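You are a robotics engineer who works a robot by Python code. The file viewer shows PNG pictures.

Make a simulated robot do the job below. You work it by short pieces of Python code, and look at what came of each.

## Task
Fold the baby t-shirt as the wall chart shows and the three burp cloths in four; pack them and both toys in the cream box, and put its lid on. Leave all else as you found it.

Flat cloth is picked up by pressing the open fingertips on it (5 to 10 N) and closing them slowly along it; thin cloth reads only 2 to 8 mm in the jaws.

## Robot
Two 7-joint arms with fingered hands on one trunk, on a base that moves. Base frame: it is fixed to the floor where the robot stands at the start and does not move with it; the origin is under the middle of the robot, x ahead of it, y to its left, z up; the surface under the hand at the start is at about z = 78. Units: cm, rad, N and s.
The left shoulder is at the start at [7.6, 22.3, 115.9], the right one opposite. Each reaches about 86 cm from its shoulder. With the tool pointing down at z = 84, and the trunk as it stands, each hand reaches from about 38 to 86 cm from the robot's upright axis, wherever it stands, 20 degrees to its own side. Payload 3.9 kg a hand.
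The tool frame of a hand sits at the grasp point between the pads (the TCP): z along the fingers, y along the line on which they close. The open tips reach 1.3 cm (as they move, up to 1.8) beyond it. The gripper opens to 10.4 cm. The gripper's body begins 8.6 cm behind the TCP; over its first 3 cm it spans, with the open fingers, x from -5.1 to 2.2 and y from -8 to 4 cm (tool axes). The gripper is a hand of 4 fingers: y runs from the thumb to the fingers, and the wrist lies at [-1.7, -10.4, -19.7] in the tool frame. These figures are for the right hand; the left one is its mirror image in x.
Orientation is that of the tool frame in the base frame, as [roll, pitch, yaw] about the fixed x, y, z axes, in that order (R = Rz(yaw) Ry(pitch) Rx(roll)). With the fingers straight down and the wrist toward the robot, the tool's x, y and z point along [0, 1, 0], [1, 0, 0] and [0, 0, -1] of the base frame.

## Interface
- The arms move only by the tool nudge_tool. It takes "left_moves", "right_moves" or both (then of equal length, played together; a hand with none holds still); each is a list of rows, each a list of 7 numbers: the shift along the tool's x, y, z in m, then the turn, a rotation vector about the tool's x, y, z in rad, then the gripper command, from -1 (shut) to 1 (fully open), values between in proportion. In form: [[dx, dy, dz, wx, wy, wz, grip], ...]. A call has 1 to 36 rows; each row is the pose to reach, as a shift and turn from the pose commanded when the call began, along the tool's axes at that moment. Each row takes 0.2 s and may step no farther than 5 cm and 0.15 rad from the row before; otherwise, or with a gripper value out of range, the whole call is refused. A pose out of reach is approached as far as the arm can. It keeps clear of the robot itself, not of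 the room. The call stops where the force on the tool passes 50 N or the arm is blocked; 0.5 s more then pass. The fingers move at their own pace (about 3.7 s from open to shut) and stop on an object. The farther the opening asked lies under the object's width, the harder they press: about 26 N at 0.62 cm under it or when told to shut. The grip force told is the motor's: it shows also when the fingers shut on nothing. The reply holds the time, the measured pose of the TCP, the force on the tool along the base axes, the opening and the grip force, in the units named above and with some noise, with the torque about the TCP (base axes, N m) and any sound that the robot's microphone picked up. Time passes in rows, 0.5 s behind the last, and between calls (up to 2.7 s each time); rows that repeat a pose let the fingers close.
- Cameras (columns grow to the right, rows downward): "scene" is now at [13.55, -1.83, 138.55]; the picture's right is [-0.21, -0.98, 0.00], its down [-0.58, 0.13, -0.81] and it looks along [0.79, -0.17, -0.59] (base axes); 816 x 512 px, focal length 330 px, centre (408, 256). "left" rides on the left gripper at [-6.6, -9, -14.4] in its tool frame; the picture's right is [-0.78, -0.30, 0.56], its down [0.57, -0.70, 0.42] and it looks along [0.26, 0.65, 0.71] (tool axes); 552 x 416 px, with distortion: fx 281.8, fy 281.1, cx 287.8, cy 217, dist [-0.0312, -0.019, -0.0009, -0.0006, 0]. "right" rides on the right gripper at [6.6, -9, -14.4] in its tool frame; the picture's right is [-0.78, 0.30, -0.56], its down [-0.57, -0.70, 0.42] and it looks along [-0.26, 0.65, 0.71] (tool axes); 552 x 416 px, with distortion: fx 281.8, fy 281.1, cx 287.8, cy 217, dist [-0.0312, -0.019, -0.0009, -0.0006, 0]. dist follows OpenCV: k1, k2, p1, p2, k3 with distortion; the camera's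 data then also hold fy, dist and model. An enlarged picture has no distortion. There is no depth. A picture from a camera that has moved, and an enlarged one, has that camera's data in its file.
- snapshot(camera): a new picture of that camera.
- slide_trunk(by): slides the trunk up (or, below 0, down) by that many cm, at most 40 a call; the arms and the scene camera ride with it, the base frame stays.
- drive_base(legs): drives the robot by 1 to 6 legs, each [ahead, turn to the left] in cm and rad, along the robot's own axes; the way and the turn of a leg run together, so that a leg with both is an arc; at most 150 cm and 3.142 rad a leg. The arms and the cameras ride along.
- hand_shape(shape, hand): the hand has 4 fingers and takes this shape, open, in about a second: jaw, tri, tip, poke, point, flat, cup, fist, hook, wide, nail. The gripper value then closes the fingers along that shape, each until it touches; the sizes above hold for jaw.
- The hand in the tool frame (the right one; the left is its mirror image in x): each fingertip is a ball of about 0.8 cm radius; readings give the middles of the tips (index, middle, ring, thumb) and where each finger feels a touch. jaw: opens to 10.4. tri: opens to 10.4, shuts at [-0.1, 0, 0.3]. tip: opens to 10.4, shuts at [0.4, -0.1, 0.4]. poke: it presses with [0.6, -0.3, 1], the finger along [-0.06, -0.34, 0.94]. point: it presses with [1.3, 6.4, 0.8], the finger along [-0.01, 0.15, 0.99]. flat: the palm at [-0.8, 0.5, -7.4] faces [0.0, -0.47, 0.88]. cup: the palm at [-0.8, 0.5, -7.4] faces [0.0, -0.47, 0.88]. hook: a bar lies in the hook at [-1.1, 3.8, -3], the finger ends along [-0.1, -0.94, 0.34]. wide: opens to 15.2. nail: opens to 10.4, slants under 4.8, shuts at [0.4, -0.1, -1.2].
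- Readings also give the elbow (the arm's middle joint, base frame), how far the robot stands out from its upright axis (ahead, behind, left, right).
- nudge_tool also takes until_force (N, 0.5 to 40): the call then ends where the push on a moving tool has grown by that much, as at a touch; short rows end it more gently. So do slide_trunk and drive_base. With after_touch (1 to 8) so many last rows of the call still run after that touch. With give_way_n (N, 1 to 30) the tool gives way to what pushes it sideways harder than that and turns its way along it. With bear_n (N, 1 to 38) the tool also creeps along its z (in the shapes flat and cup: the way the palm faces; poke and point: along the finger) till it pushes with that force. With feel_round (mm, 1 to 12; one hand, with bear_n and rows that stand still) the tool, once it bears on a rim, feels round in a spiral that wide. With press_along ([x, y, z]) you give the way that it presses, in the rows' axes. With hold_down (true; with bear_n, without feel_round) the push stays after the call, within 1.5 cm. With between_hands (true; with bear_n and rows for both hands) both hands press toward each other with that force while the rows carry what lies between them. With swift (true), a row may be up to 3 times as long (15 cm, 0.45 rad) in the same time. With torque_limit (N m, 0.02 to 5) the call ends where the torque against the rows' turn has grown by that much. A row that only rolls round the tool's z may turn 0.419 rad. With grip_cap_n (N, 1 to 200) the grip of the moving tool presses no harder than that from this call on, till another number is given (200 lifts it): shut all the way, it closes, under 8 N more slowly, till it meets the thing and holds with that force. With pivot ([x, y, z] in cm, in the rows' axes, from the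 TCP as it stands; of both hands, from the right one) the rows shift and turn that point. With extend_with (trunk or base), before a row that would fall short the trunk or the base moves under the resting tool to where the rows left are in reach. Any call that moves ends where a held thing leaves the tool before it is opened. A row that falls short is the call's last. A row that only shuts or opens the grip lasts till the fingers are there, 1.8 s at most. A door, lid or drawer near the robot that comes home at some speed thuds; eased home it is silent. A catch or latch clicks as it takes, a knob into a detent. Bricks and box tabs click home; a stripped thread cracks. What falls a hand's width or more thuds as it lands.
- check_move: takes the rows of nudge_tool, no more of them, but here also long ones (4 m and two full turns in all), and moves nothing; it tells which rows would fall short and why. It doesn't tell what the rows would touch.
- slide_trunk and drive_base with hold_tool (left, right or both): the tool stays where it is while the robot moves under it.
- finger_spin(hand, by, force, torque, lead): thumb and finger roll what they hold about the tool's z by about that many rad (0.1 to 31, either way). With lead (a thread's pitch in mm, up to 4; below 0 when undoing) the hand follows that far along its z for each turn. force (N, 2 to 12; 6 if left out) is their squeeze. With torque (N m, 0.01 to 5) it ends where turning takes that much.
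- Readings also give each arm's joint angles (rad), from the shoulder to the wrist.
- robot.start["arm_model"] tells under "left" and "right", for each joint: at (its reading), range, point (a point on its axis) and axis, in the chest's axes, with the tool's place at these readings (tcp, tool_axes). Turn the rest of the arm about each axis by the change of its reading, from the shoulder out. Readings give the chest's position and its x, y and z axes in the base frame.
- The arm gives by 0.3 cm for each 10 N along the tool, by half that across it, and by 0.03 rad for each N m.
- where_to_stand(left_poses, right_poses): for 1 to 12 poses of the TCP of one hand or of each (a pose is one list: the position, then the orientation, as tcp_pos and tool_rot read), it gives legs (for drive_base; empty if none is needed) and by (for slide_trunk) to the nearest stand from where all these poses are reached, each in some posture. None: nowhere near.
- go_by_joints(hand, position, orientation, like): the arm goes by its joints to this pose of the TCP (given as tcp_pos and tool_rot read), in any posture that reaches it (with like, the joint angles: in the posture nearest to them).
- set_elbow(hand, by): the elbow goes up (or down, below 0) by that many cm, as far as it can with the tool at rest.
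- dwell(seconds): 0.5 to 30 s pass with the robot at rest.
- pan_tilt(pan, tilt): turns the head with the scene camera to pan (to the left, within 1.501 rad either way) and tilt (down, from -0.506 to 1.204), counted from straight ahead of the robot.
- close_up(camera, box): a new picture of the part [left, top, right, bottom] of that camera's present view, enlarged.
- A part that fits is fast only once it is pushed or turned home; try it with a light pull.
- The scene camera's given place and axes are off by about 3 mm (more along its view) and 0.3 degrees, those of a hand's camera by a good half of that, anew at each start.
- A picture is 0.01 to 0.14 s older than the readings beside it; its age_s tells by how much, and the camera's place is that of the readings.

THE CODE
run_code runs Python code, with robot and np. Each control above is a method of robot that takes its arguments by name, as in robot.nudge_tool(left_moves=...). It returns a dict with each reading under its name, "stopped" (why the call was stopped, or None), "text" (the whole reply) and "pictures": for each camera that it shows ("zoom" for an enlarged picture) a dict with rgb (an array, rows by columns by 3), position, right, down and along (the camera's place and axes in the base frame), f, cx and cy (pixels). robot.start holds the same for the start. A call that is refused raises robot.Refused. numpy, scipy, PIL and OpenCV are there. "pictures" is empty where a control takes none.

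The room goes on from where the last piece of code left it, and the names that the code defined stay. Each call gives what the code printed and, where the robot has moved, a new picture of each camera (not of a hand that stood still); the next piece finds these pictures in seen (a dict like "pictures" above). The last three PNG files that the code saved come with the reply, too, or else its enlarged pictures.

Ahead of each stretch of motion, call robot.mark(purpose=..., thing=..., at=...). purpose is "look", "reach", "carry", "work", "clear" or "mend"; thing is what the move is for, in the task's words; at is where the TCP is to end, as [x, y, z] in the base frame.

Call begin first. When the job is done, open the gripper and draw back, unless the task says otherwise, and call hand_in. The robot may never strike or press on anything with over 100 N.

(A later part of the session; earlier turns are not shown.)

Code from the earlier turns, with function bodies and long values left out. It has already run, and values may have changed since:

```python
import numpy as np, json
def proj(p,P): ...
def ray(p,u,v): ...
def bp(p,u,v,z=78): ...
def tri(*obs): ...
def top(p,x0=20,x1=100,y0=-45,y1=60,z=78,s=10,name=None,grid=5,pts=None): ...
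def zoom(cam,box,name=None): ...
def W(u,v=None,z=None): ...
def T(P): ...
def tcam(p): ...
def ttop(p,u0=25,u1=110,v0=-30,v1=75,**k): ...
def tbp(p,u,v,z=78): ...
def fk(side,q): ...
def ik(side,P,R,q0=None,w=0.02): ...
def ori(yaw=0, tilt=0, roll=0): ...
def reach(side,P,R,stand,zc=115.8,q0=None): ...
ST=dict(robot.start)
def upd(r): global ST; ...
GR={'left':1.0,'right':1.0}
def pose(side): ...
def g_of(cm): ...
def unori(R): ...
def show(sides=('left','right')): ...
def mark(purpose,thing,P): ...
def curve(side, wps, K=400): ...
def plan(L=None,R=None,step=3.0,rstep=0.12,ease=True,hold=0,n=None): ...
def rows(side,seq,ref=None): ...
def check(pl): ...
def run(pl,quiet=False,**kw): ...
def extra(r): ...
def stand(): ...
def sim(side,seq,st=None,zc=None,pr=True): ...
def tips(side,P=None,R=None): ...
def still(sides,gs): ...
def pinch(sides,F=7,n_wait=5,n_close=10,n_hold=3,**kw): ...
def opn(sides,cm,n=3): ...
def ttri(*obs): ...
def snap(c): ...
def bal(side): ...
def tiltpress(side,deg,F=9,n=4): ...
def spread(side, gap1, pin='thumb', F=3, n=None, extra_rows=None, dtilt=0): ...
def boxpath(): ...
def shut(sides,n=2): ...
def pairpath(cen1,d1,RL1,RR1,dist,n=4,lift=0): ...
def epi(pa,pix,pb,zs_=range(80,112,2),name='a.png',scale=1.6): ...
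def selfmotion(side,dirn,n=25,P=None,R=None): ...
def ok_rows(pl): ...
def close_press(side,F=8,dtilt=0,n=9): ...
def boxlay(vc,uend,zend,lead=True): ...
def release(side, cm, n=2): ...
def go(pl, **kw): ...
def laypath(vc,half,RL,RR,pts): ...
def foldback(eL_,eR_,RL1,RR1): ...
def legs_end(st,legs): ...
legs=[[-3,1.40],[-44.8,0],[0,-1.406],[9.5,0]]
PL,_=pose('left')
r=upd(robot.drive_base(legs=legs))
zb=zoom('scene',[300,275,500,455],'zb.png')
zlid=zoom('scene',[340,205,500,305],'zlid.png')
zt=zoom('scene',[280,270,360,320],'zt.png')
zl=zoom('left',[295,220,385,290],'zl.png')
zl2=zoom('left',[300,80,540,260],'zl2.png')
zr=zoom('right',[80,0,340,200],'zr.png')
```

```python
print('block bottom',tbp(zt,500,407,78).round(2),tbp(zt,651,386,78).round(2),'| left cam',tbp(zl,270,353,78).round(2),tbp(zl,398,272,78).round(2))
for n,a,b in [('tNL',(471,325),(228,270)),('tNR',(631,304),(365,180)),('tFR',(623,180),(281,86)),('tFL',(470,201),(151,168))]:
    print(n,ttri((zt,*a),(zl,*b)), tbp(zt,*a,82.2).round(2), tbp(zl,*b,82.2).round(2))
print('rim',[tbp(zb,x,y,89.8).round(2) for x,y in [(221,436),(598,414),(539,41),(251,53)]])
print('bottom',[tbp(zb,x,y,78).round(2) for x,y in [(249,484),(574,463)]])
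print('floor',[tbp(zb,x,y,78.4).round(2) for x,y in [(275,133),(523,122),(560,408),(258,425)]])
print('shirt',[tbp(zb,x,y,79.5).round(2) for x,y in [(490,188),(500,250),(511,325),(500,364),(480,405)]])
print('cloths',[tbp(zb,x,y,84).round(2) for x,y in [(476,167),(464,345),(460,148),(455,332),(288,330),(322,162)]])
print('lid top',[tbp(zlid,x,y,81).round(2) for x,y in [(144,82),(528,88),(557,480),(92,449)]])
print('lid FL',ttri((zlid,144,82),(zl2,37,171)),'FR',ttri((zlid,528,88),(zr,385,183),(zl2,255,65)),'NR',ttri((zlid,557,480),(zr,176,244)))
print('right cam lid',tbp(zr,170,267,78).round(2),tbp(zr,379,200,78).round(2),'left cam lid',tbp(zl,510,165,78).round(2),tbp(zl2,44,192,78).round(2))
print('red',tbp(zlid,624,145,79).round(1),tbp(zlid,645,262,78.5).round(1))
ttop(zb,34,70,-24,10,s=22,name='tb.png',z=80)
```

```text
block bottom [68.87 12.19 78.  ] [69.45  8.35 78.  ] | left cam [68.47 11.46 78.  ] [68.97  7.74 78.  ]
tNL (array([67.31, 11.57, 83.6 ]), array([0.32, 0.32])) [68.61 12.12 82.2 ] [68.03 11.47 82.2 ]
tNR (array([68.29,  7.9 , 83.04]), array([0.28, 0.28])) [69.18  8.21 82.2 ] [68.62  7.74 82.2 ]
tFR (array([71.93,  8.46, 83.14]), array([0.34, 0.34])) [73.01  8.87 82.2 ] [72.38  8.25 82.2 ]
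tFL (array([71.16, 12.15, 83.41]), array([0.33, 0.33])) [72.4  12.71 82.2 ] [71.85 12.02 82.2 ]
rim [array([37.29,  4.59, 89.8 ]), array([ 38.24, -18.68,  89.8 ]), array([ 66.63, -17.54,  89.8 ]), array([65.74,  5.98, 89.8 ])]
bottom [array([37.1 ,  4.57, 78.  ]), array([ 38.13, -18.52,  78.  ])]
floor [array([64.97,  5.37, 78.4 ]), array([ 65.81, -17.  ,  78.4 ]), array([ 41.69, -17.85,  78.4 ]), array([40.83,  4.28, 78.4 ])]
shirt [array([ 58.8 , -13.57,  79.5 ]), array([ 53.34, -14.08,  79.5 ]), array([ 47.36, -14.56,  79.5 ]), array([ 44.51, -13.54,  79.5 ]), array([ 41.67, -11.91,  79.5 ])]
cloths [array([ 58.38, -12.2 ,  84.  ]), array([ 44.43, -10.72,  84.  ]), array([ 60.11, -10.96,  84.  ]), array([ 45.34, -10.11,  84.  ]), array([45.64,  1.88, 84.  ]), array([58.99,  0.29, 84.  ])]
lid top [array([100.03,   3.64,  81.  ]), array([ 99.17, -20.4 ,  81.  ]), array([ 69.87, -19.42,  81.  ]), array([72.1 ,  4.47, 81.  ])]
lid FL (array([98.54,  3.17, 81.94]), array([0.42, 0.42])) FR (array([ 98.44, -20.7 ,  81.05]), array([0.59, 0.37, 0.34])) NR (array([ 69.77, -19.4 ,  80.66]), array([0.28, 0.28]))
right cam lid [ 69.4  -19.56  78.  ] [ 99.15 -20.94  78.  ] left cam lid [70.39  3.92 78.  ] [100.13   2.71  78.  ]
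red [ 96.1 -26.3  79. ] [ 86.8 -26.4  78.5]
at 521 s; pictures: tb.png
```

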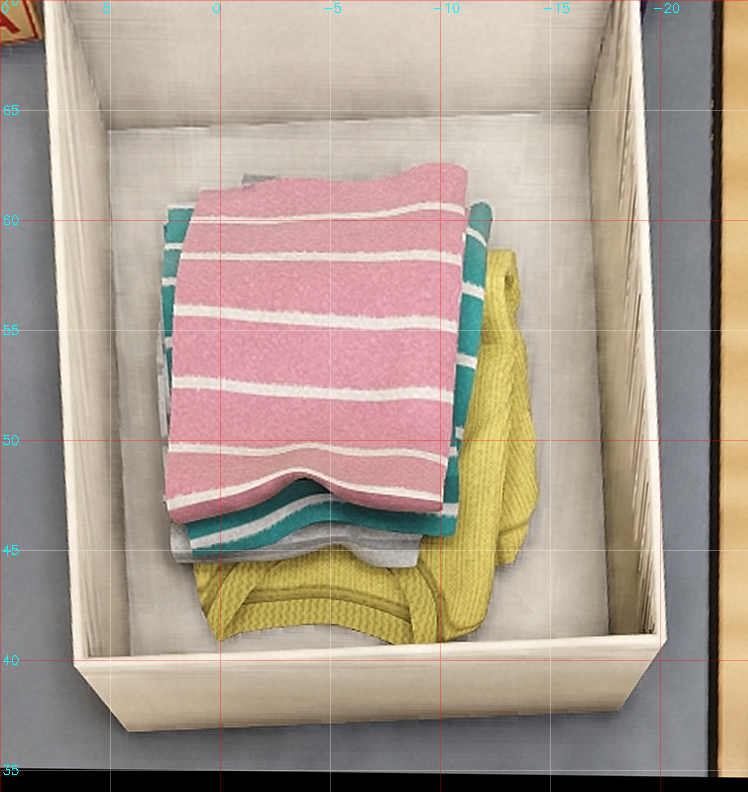

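```python
mark('reach','toy block',[70.35,9.9,81])
r=upd(robot.hand_shape(shape='tri',hand='left'));GR['left']=1.0;print(ST['left_finger_gap'],ST['left_fingertips'])
Rb_=ori(8.3,6,0)
pl=plan(L=[([64,12,95],ori(5,8,-5),g_of(7.5)),([70.2,10.0,87.0],Rb_,g_of(6.0))],step=2.4);print(ok_rows(pl))
r=run(pl);print(ST['left_fingertips'])
zl=zoom('left',[180,150,420,380],'zl.png');zt=zoom('scene',[290,255,380,325],'zt.png')
```

```text
10.11 [[-1.19, 5.79, 0.26], [1.08, 5.86, 0.37], [2.99, -0.65, -4.96], [0.1, -5.9, 0.14]]
every row is in reach
left P [70.14  9.96 86.96] ori [ 8.3  6.  -0.1] gap 5.88 gf 0.2 F [-0.37 -0.26  0.5 ] elb [ 24.  20. 104.]
stopped None | base [ 9.06 -7.64] -0.012 zc 131.85 t 524.7
[[-1.04, 3.78, 0.39], [1.06, 3.7, 0.46], [3.06, -0.71, -5.42], [0.0, -3.73, 0.34]]
at 525 s; pictures: scene, left, zl.png, zt.png
```

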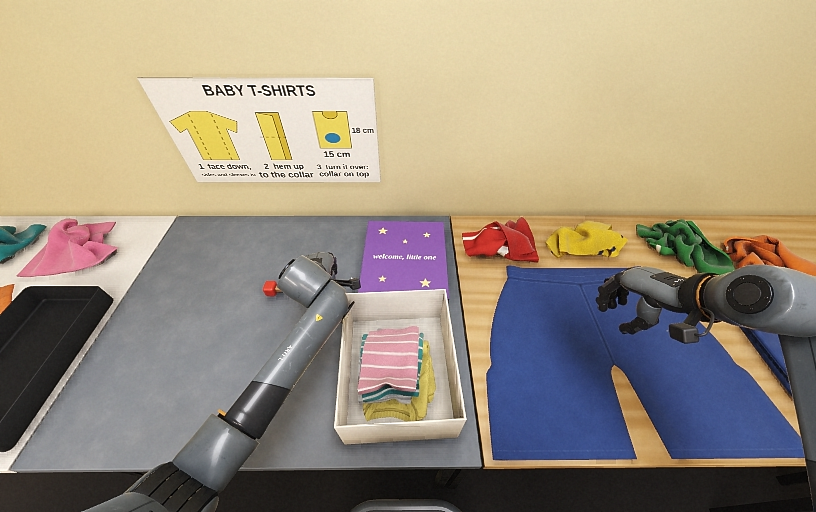

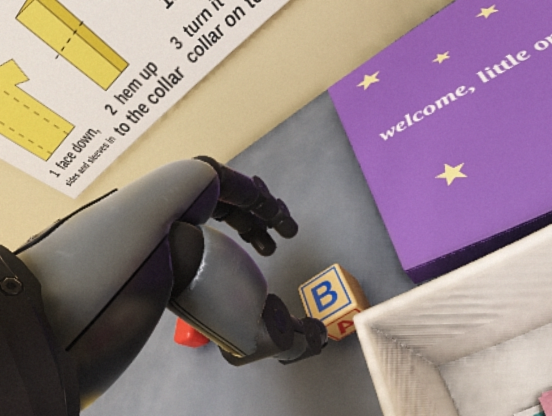

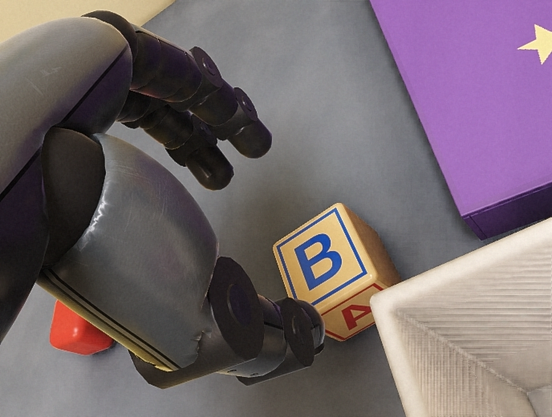

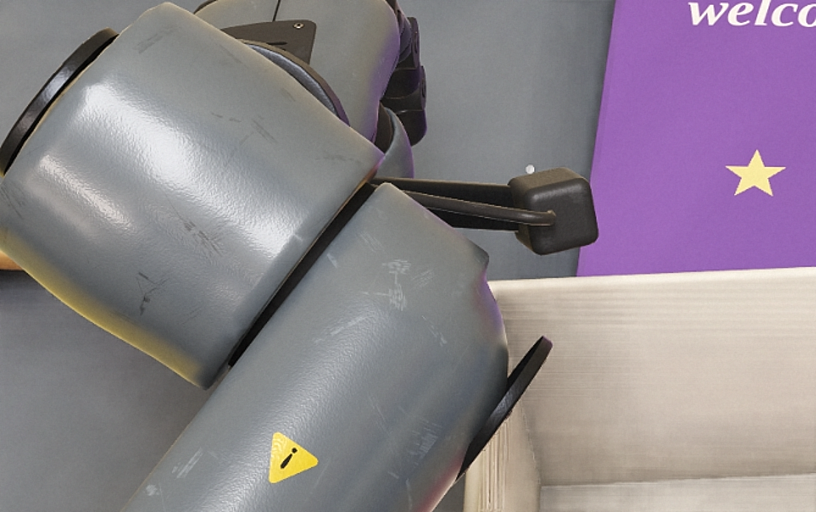

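```python
c=[tbp(zl,x,y,81.95) for x,y in [(272,243),(340,202),(381,279)]];print(np.round(c,2),(c[0]+c[2])/2)
print('box corner',tbp(zl,370,296,90.0).round(2),'lid corner bottom',tbp(zl,482,240,78).round(2))
B=(c[0]+c[2])/2;G=np.array([B[0],B[1],80.85])
pl=plan(L=[(G,Rb_,g_of(5.6))],step=1.5)
r=run(pl,until_force=5)
if not r['stopped']:
    r=upd(robot.nudge_tool(**still(['left'],[g_of(3.0)]*5),grip_cap_n=14));GR['left']=g_of(3.0);show(['left']);print(ST['left_fingertips'])
zl=zoom('left',[180,150,420,380],'zl.png')
```

```text
[[72.22 12.26 81.95]
 [72.65  8.46 81.95]
 [68.72  7.71 81.95]] [70.47   9.985 81.95 ]
box corner [64.98  5.46 90.  ] lid corner bottom [70.38  4.1  78.  ]
left P [70.45 10.01 80.88] ori [ 8.3  6.  -0.1] gap 5.68 gf 0.1 F [-0.05 -0.31  0.3 ] elb [ 25.  19. 104.]
stopped None | base [ 9.06 -7.64] -0.012 zc 131.85 t 527.7
left P [70.44 10.02 80.87] ori [ 8.3  6.  -0.1] gap 3.58 gf 14.2 F [-0.04 -0.41  0.4 ] elb [ 25.  19. 104.]
stopped None | base [ 9.06 -7.64] -0.012 zc 131.85 t 529.5
[[-0.95, 2.6, 0.45], [1.1, 2.54, 0.3], [3.06, -0.61, -6.29], [-0.02, -2.59, 0.3]]
at 530 s; pictures: scene, left, zl.png
```

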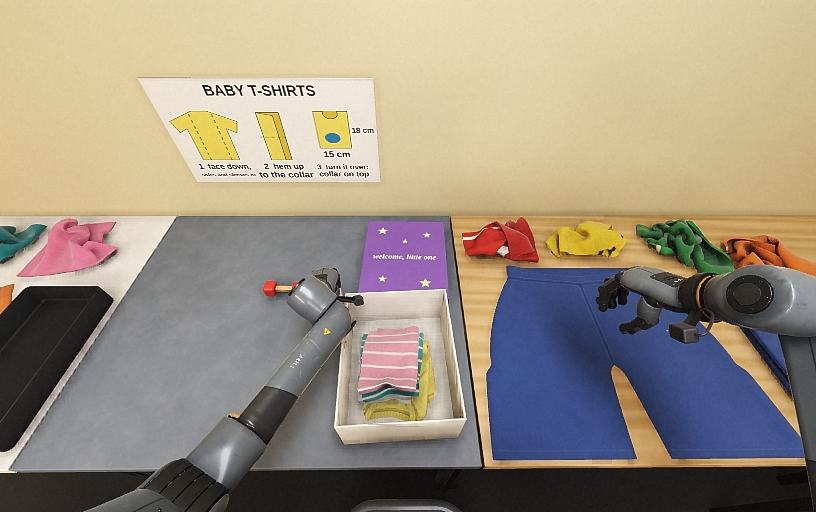

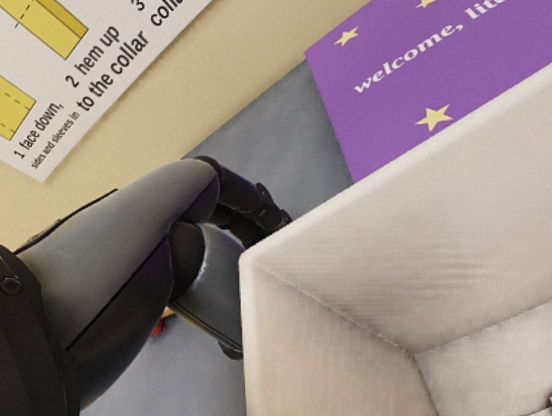

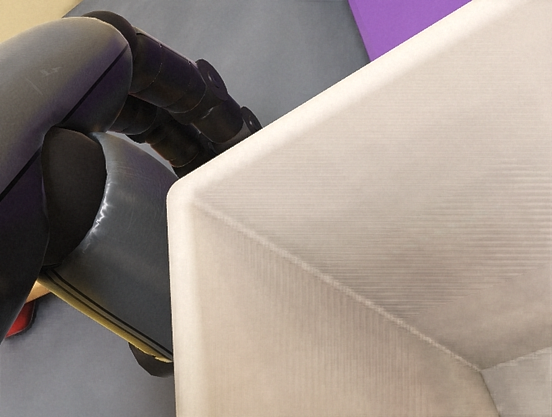

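```python
print([tbp(zl,166,186,z).round(2) for z in (89.6,89.8,90.0,90.2)],tcam(zl)['position'])
PL,RLc=pose('left');Rp=ori(2.3,8,-4)
tgt=np.array([60.0,-14.9,81.9])
mark('carry','toy block',tgt)
w=[(PL+[0,0,7],RLc,None),(PL+[-1,-1,14.5],RLc,None),([64,-3,97.5],ori(4,8,-3),None),([60,-14,95],Rp,None),([59.9,-14.7,90.5],Rp,None)]
pl=plan(L=w,step=2.8);print(ok_rows(pl));r=run(pl)
zb=zoom('scene',[370,275,490,385],'zb.png');zl=zoom('left',[150,120,480,416],'zl.png')
```

```text
[array([65.65,  6.19, 89.6 ]), array([65.45,  6.01, 89.8 ]), array([65.26,  5.82, 90.  ]), array([65.06,  5.63, 90.2 ])] [61.03619653  1.83295208 94.27      ]
every row is in reach
left P [ 59.98 -14.75  90.4 ] ori [ 2.2  8.1 -3.8] gap 3.58 gf 13.8 F [-0.27 -0.24  0.  ] elb [ 29.  18. 106.]
stopped None | base [ 9.06 -7.64] -0.012 zc 131.82 t 533.5
at 534 s; pictures: scene, left, zb.png, zl.png
```

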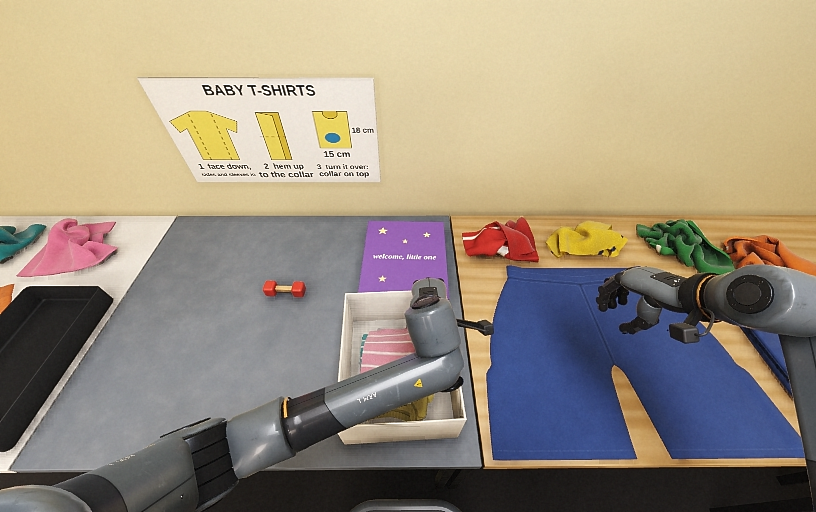

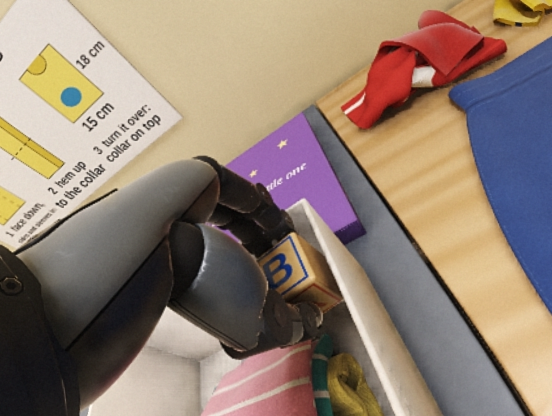

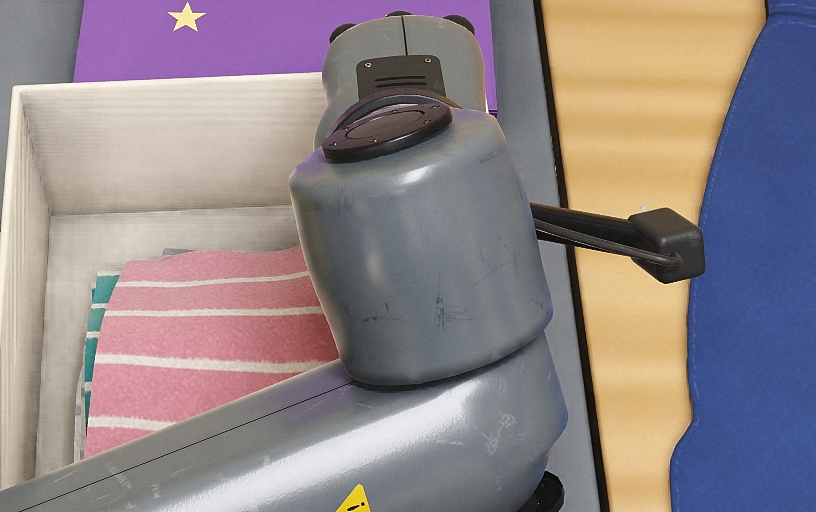

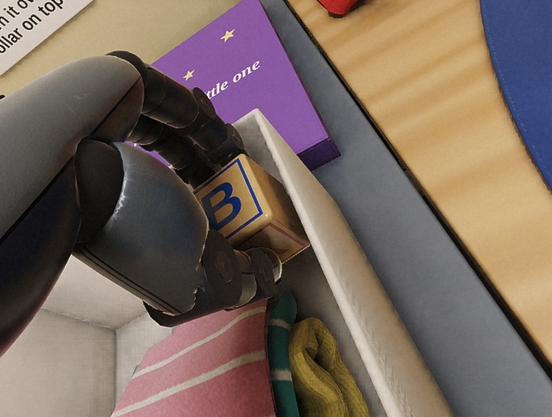

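```python
print('FR outer',tbp(zl,256,107,90.5).round(2),'right wall inner rim',tbp(zl,300,218,90.5).round(2),tbp(zl,400,416,90.5).round(2))
cs=tcam(zb)['position']
def sray(X,z): X=np.array(X);return cs+(X-cs)*(z-cs[2])/(X[2]-cs[2])-[0.45,0.65,0]
for n,X,px in [('pink',(60.11,-10.96,84),(267,298)),('teal',(58.38,-12.2,84),(292,292)),('shirt',(58.8,-13.57,79.5),(317,319))]:
    print(n,[(z,sray(X,z)[:2].round(1),tbp(zl,*px,z)[:2].round(1)) for z in (80,82,84)])
print(tips('left').round(1))
```

```text
FR outer [ 65.67 -17.51  90.5 ] right wall inner rim [ 57.92 -17.55  90.5 ] [ 50.91 -18.15  90.5 ]
pink [(80, array([ 61.9, -11.8]), array([ 60.5, -10.6])), (82, array([ 60.8, -11.7]), array([ 59.5, -11.5])), (84, array([ 59.7, -11.6]), array([ 58.6, -12.4]))]
teal [(80, array([ 60.1, -13.1]), array([ 60.1, -12.5])), (82, array([ 59., -13.]), array([ 59.2, -13.2])), (84, array([ 57.9, -12.8]), array([ 58.3, -13.9]))]
shirt [(80, array([ 58.1, -14.2]), array([ 57.9, -13.5])), (82, array([ 57.1, -14. ]), array([ 57.2, -14.1])), (84, array([ 56.1, -13.9]), array([ 56.4, -14.8]))]
[[ 62.6 -15.6  90.4]
 [ 62.5 -13.6  90.4]
 [ 58.6 -11.4  96.5]
 [ 57.4 -15.   89.8]]
at 534 s; pictures: none, as the robot has not moved
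```

```python
Rp2=ori(2.3,13,-4);tgt=np.array([60.9,-14.8,81.9])
mark('carry','toy block',tgt)
r=run(plan(L=[([60.7,-14.8,86],Rp2,None),(tgt,Rp2,None)],step=1.4),until_force=3)
zl=zoom('left',[150,120,480,416],'zl.png')
```

```text
left P [ 60.85 -14.76  81.92] ori [ 2.3 12.9 -4.1] gap 3.47 gf 13.6 F [-0.05 -0.31  0.2 ] elb [ 28.  17. 105.]
stopped None | base [ 9.06 -7.64] -0.012 zc 131.9 t 537.5
at 538 s; pictures: scene, left, zl.png
```

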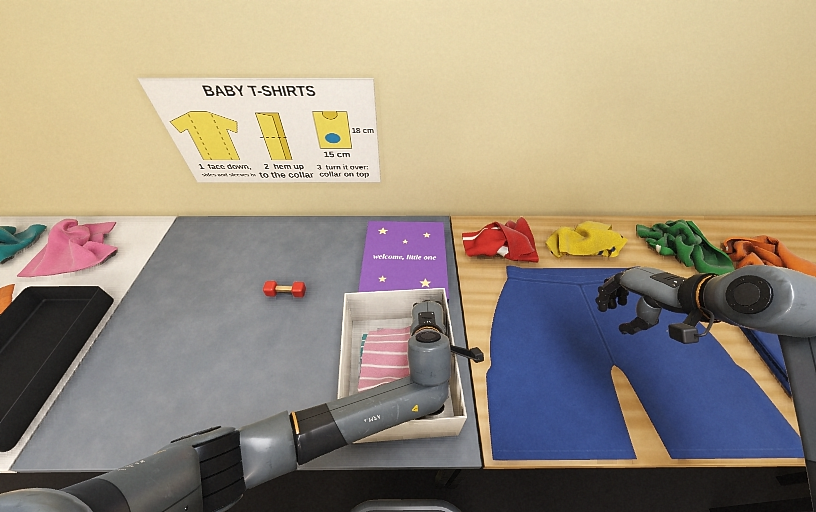

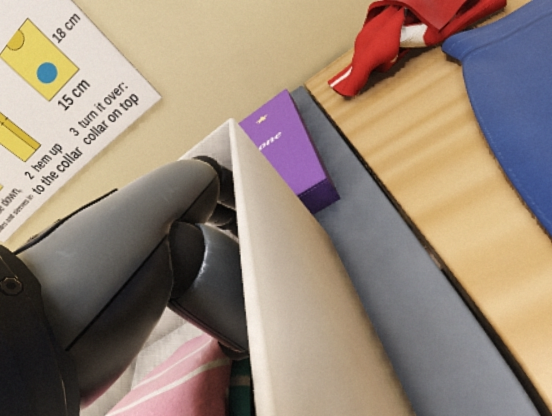

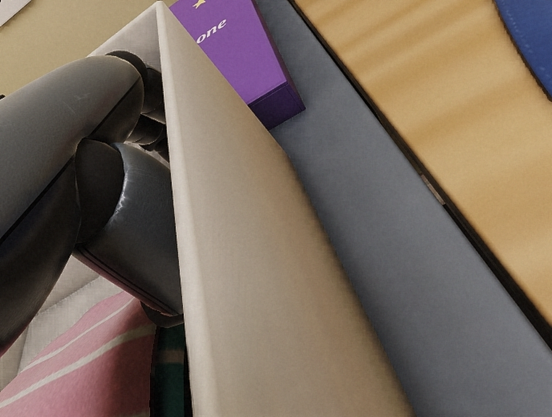

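```python
zt=zoom('scene',[250,265,320,310],'zt.png')
for z in (81.3,): print([tbp(zt,x,y,z).round(2) for x,y in [(165,235),(320,235),(490,240),(640,245)]])
PL,RLc=pose('left')
mark('clear','toy block',[60,-14,96])
P1=PL+[-0.45,0,-0.25]
pl={'left':[(PL+[-0.3,0,-0.2],RLc,GR['left']),(P1,RLc,g_of(4.5)),(P1,RLc,g_of(4.5)),(P1,RLc,g_of(4.5)),(P1,RLc,g_of(4.5))]}
r=go(pl)
if ST['left_finger_gap']<4.2: release('left',4.5)
w=[(P1+[-0.5,0.1,4],RLc,None),([59.5,-14,95],RLc,None),([66,5,97],ori(0,10,-3),g_of(5.2)),([74.5,20,88],ori(0,8,0),g_of(5.2))]
r=go(plan(L=w,step=2.8))
zb=zoom('scene',[300,275,500,455],'zb.png');zl=zoom('left',[130,170,420,416],'zl.png')
```

```text
[array([74.63, 29.87, 81.3 ]), array([74.58, 26.22, 81.3 ]), array([74.38, 22.19, 81.3 ]), array([74.19, 18.64, 81.3 ])]
left P [ 60.41 -14.78  81.7 ] ori [ 2.3 13.  -4.1] gap 4.48 gf 0.0 F [-0.08 -0.11  0.4 ] elb [ 28.  17. 105.]
stopped None | base [ 9.06 -7.64] -0.012 zc 131.9 t 539.0
left P [74.44 20.06 87.99] ori [-0.2  8.   0.2] gap 5.1 gf 0.0 F [-0.18 -0.13  0.2 ] elb [ 29.  32. 113.]
stopped None | base [ 9.06 -7.64] -0.012 zc 131.78 t 543.7
at 544 s; pictures: scene, left, zt.png, zb.png, zl.png
```

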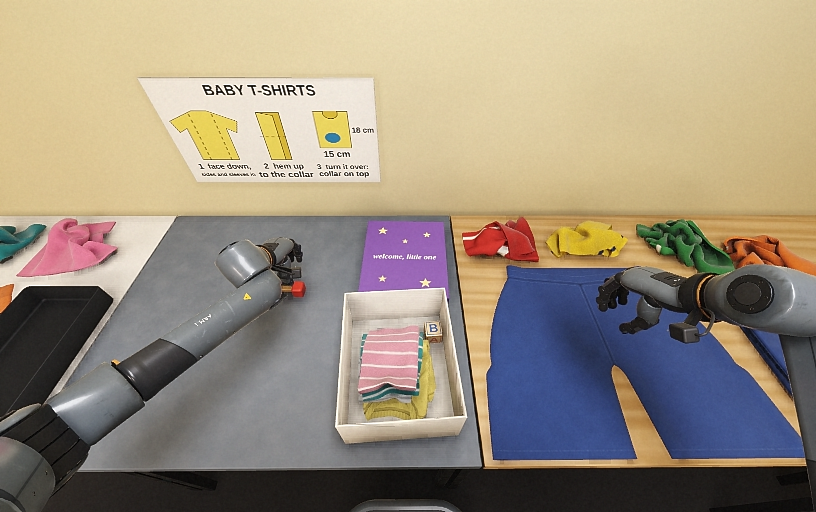

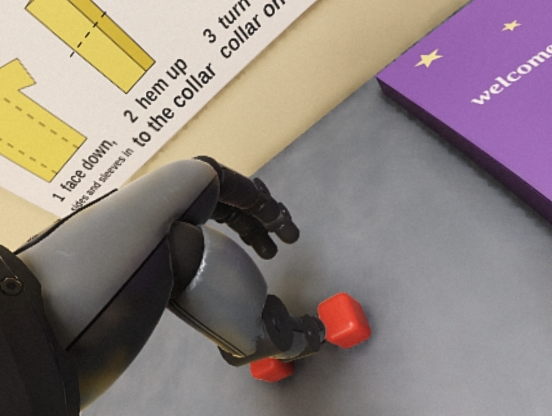

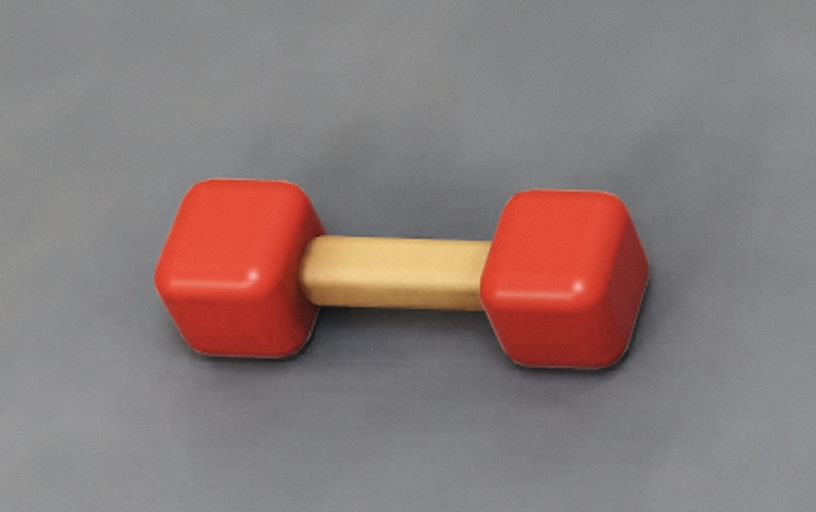

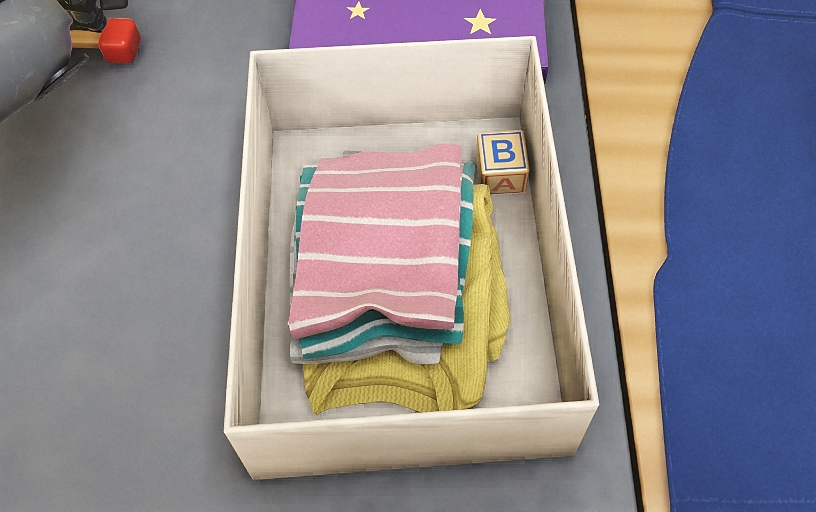

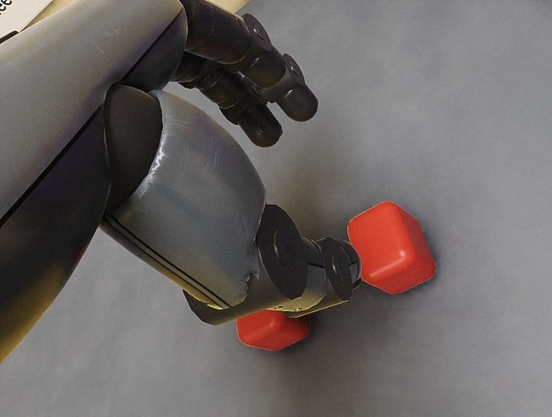

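```python
h1=tbp(zt,556,242,81.2);h2=tbp(zt,237,230,81.2);print(h1.round(2),h2.round(2),tbp(zl,379,238,81.5).round(2),tbp(zl,392,248,79.9).round(2))
print('rim',[tbp(zb,x,y,90.1).round(2) for x,y in [(225,431),(599,406),(535,36),(249,51)]])
H=tbp(zl,392,248,79.9);G=np.array([H[0]-0.1,H[1]+0.0,80.35]);Rd=ori(-2,16,0)
mark('reach','toy dumbbell',G)
r=run(plan(L=[(G+[-0.3,0,3.5],Rd,None),(G,Rd,g_of(4.8))],step=1.5),until_force=5)
if not r['stopped']:
    r=upd(robot.nudge_tool(**still(['left'],[g_of(2.2)]*5),grip_cap_n=16));GR['left']=g_of(2.2);show(['left']);print(ST['left_fingertips'])
zl=zoom('left',[180,150,420,380],'zl.png')
```

```text
[74.38 20.67 81.2 ] [74.83 28.26 81.2 ] [73.96 20.39 81.5 ] [74.02 20.52 79.9 ]
rim [array([37.55,  4.3 , 90.1 ]), array([ 38.68, -18.74,  90.1 ]), array([ 66.92, -17.19,  90.1 ]), array([65.73,  6.07, 90.1 ])]
left P [73.86 20.44 80.66] ori [-1.8 15.8 -0.1] gap 4.87 gf 0.1 F [-1.3 -0.1  4.7] elb [ 26.  28. 108.]
stopped None | base [ 9.06 -7.64] -0.012 zc 131.8 t 547.2
left P [73.92 20.49 80.45] ori [-1.8 15.8 -0.1] gap 2.94 gf 16.4 F [-0.02  0.1   2.4 ] elb [ 26.  28. 108.]
stopped None | base [ 9.06 -7.64] -0.012 zc 131.8 t 549.1
[[-0.9, 2.15, 0.39], [1.05, 2.2, 0.42], [3.04, -0.51, -6.27], [-0.05, -2.5, 0.22]]
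at 549 s; pictures: scene, left, zl.png
```

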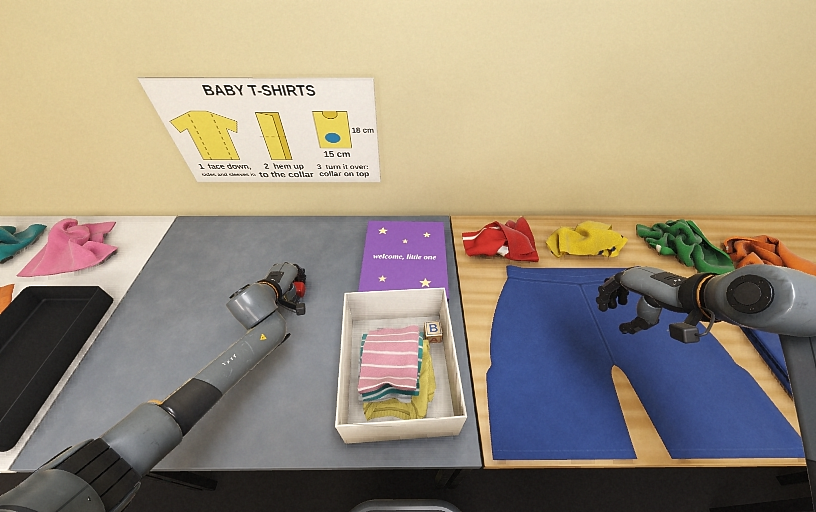

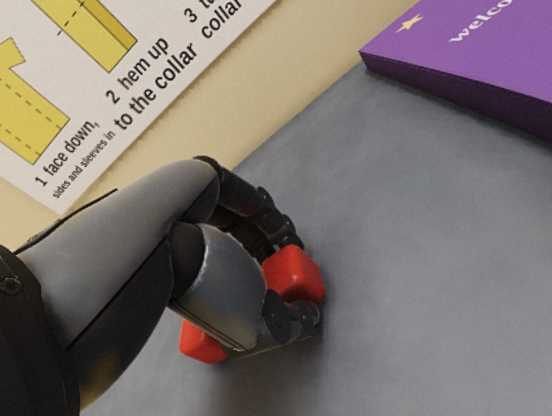

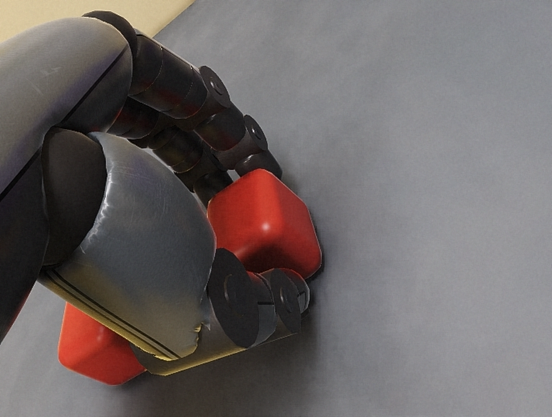

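```python
PL,RLc=pose('left');Rq=ori(-95,22,0);tgt=np.array([41.7,-14.0,82.5])
mark('carry','toy dumbbell',tgt)
w=[(PL+[-0.5,0,6],RLc,None),([66,14,96],ori(-25,18,0),None),([52,-2,98],ori(-68,20,0),None),([42.3,-13.2,95.5],Rq,None),([41.9,-13.8,91],Rq,None)]
pl=plan(L=w+[(tgt,Rq,None)],step=2.8);print(ok_rows(pl))
r=run(plan(L=w,step=2.8));print(ST['left_joint angles'])
zb=zoom('scene',[360,330,490,450],'zb.png');zl=zoom('left',[100,120,480,416],'zl.png')
```

```text
every row is in reach
left P [ 41.85 -13.88  90.76] ori [-95.   22.    0.2] gap 2.91 gf 16.3 F [-0.18 -0.13  0.  ] elb [ 39.  32. 124.]
stopped None | base [ 9.06 -7.64] -0.012 zc 131.84 t 554.3
[1.016, 0.937, -1.843, 2.117, 0.791, -0.007, 0.038]
at 554 s; pictures: scene, left, zb.png, zl.png
```

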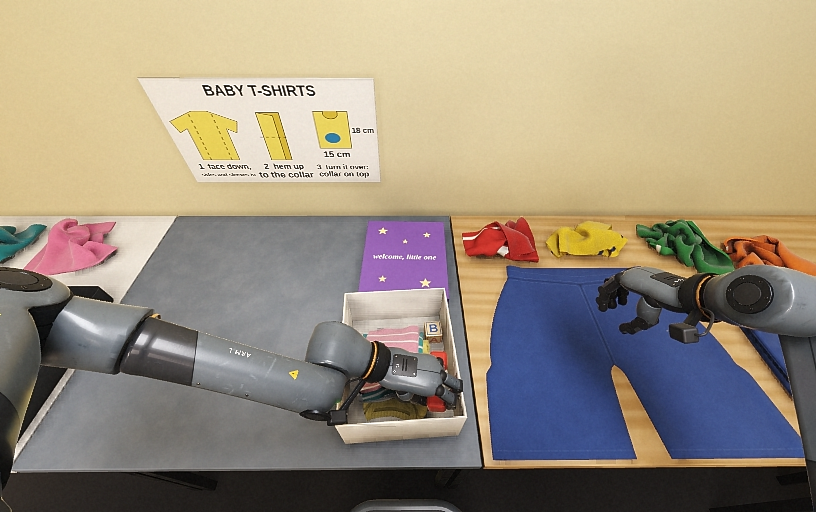

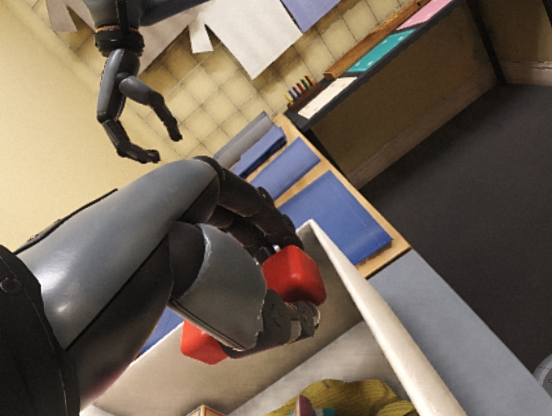

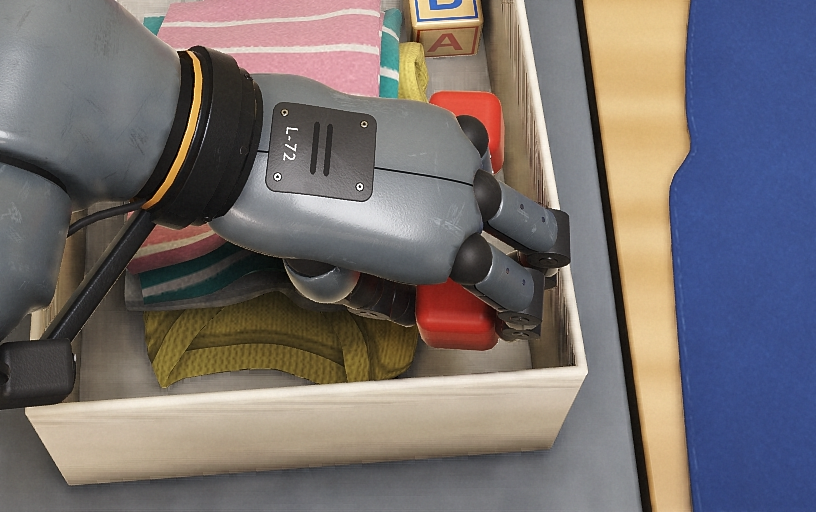

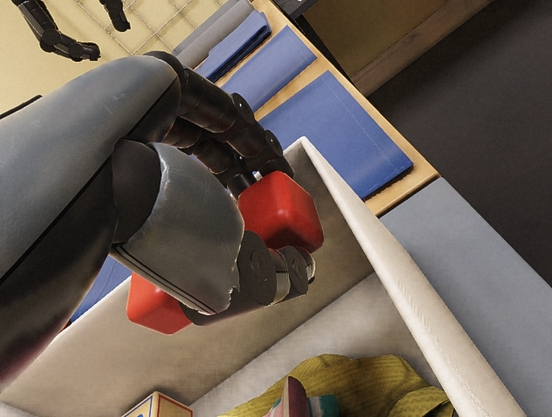

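```python
print('knuckle',[tbp(zb,570,238,z).round(2) for z in (94,95,96)])
print('wall inner',tbp(zb,573,360,90.1).round(2),tbp(zb,549,200,90.1).round(2),'near inner',tbp(zb,450,375,90.1).round(2))
print('head',tbp(zb,455,349,89.3).round(2),'index hub',tbp(zb,520,340,92).round(2))
print('left cam corner',tbp(zl,302,137,90.5).round(2))
```

```text
knuckle [array([ 42.88, -18.05,  94.  ]), array([ 42.52, -17.88,  95.  ]), array([ 42.17, -17.71,  96.  ])]
wall inner [ 39.25 -18.21  90.1 ] [ 45.98 -17.97  90.1 ] near inner [ 38.74 -13.04  90.1 ]
head [ 39.98 -13.39  89.3 ] index hub [ 39.52 -15.84  92.  ]
left cam corner [ 39.39 -18.8   90.5 ]
at 554 s; pictures: none, as the robot has not moved
```

```python
Rq=ori(-95,25,0);tgt=np.array([41.9,-13.75,82.5])
mark('carry','toy dumbbell',tgt)
r=run(plan(L=[([41.9,-13.75,87.5],Rq,None),(tgt,Rq,None)],step=1.3),until_force=2.5)
zb=zoom('scene',[360,330,490,450],'zb.png');zl=zoom('left',[100,120,480,416],'zl.png')
```

```text
left P [ 41.96 -13.79  82.61] ori [-95.   24.9   0. ] gap 2.91 gf 15.8 F [ 0.05 -0.3   0.  ] elb [ 39.  29. 120.]
stopped None | base [ 9.06 -7.64] -0.012 zc 131.84 t 558.2
at 558 s; pictures: scene, left, zb.png, zl.png
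```

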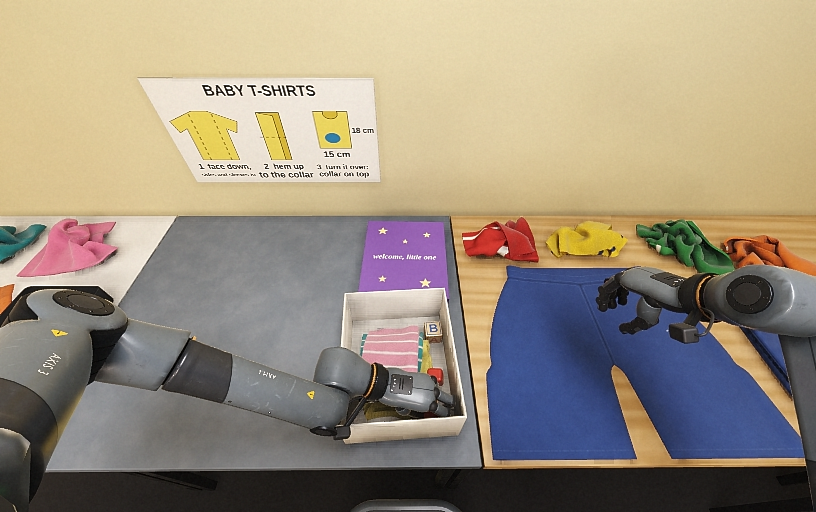

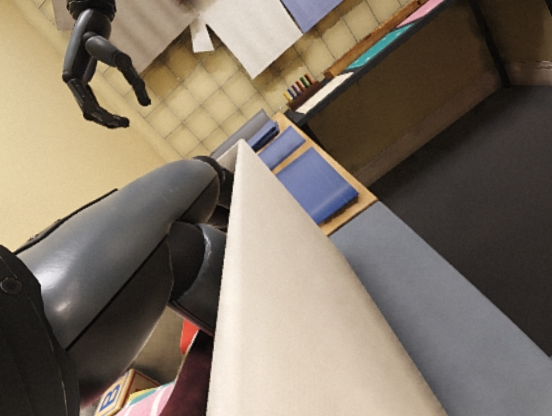

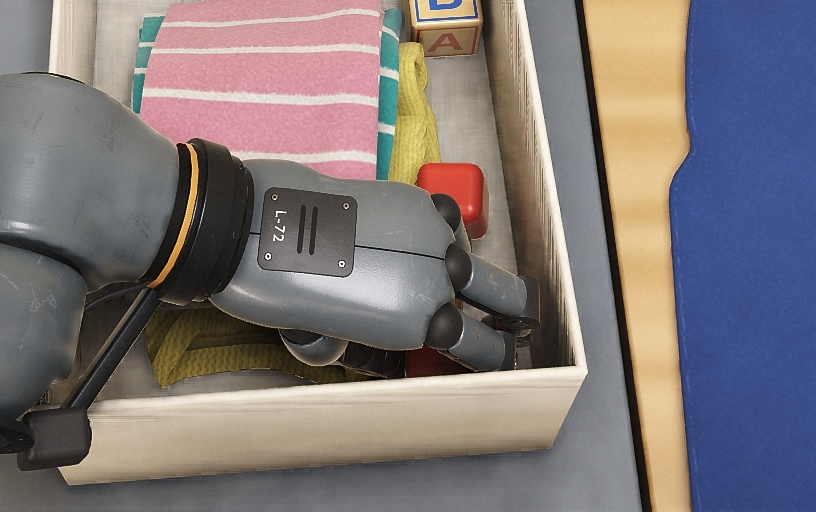

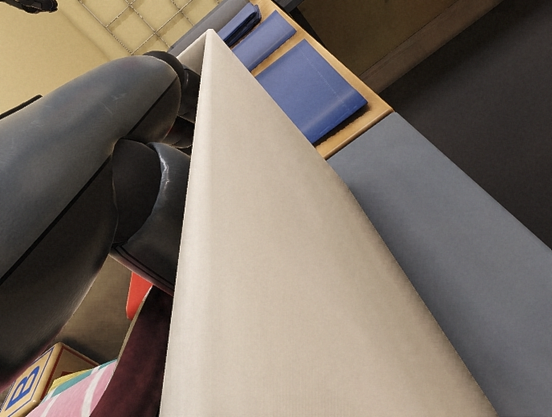

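```python
PL,RLc=pose('left')
r=run(plan(L=[(PL+[0,0,-0.6],RLc,None)],step=0.4,ease=False),until_force=2.0)
mark('clear','toy dumbbell',[48,2,100])
release('left',4.0)
P1,_=pose('left')
w=[(P1+[0,0.15,4],RLc,None),(P1+[0.5,0.8,11],RLc,None),([53,3,100],ori(-55,15,-5),None),([66,11,98],ori(-12,5,-15),None)]
pl=plan(L=w,step=2.8);print(ok_rows(pl));r=go(pl)
zb=zoom('scene',[300,275,500,455],'zb.png'); print(ST['left_joint angles'])
```

```text
left P [ 41.92 -13.71  82.01] ori [-94.9  24.9   0. ] gap 2.91 gf 15.5 F [ 0.08 -0.49  0.1 ] elb [ 39.  29. 119.]
stopped None | base [ 9.06 -7.64] -0.012 zc 131.84 t 559.0
every row is in reach
left P [66.1  11.07 97.86] ori [-12.3   5.  -14.9] gap 3.92 gf 0.0 F [-0.14 -0.43  0.3 ] elb [ 29.  40. 126.]
stopped None | base [ 9.06 -7.64] -0.012 zc 131.92 t 565.2
[0.576, 1.297, -1.054, 2.009, 0.661, -0.539, 1.089]
at 565 s; pictures: scene, left, zb.png
```

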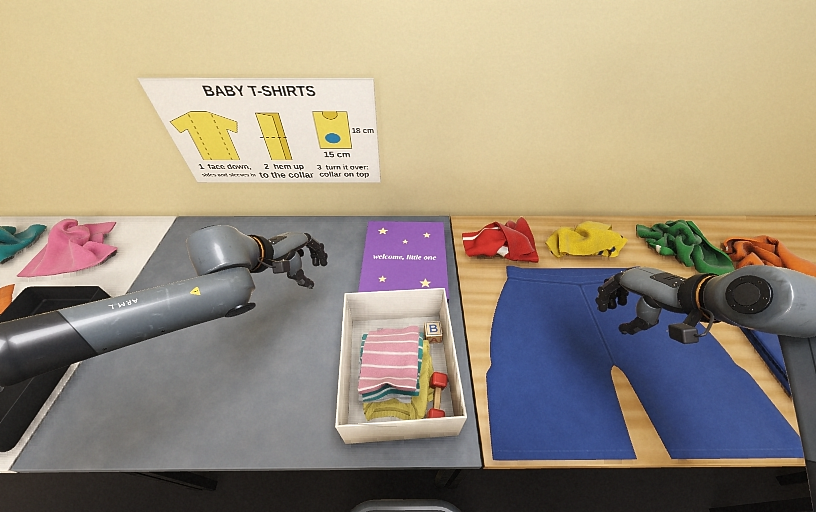

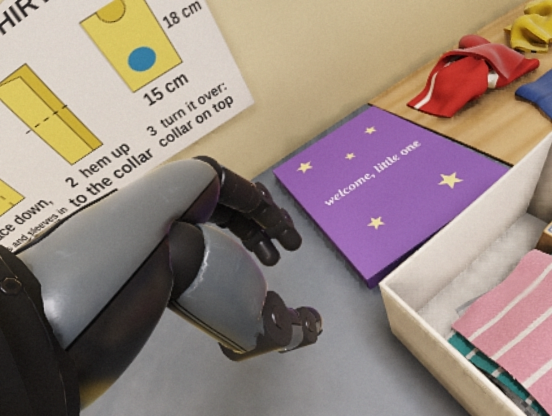

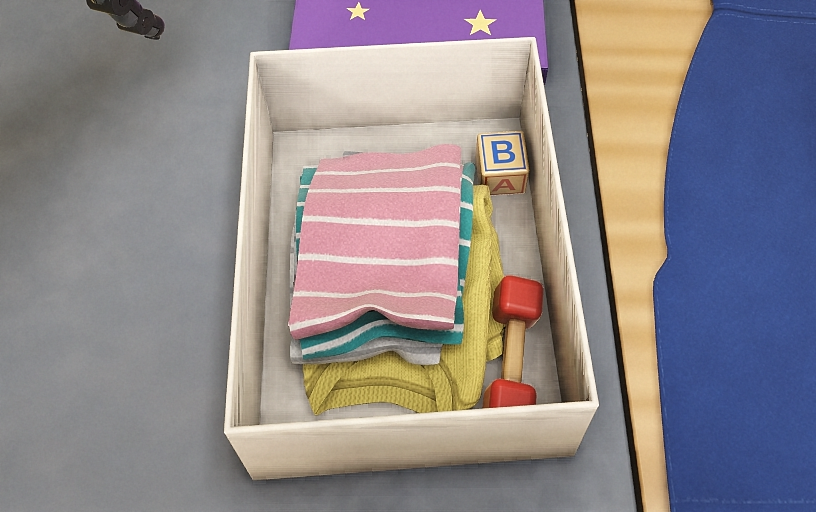

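```python
mark('reach','lid',[82,5,91])
r=upd(robot.hand_shape(shape='tip',hand='left'));r=upd(robot.hand_shape(shape='tip',hand='right'));GR['left']=GR['right']=1.0
print(ST['left_fingertips'],ST['right_fingertips'],ST['left_finger_gap'],ST['right_finger_gap'])
zs=zoom('scene',[240,215,350,310],'zs.png');zs2=zoom('scene',[580,255,700,350],'zs2.png');zl=zoom('left',[260,20,552,300],'zl.png')
```

```text
[[-1.2, 5.82, 0.3], [1.11, -0.47, -4.56], [3.01, -0.74, -5.44], [0.01, -5.99, 0.04]] [[1.24, 5.58, 0.45], [-1.17, -0.28, -4.2], [-3.0, -0.65, -5.0], [-0.04, -5.91, 0.14]] 9.13 9.41
at 569 s; pictures: scene, right, left, zs.png, zs2.png, zl.png
```

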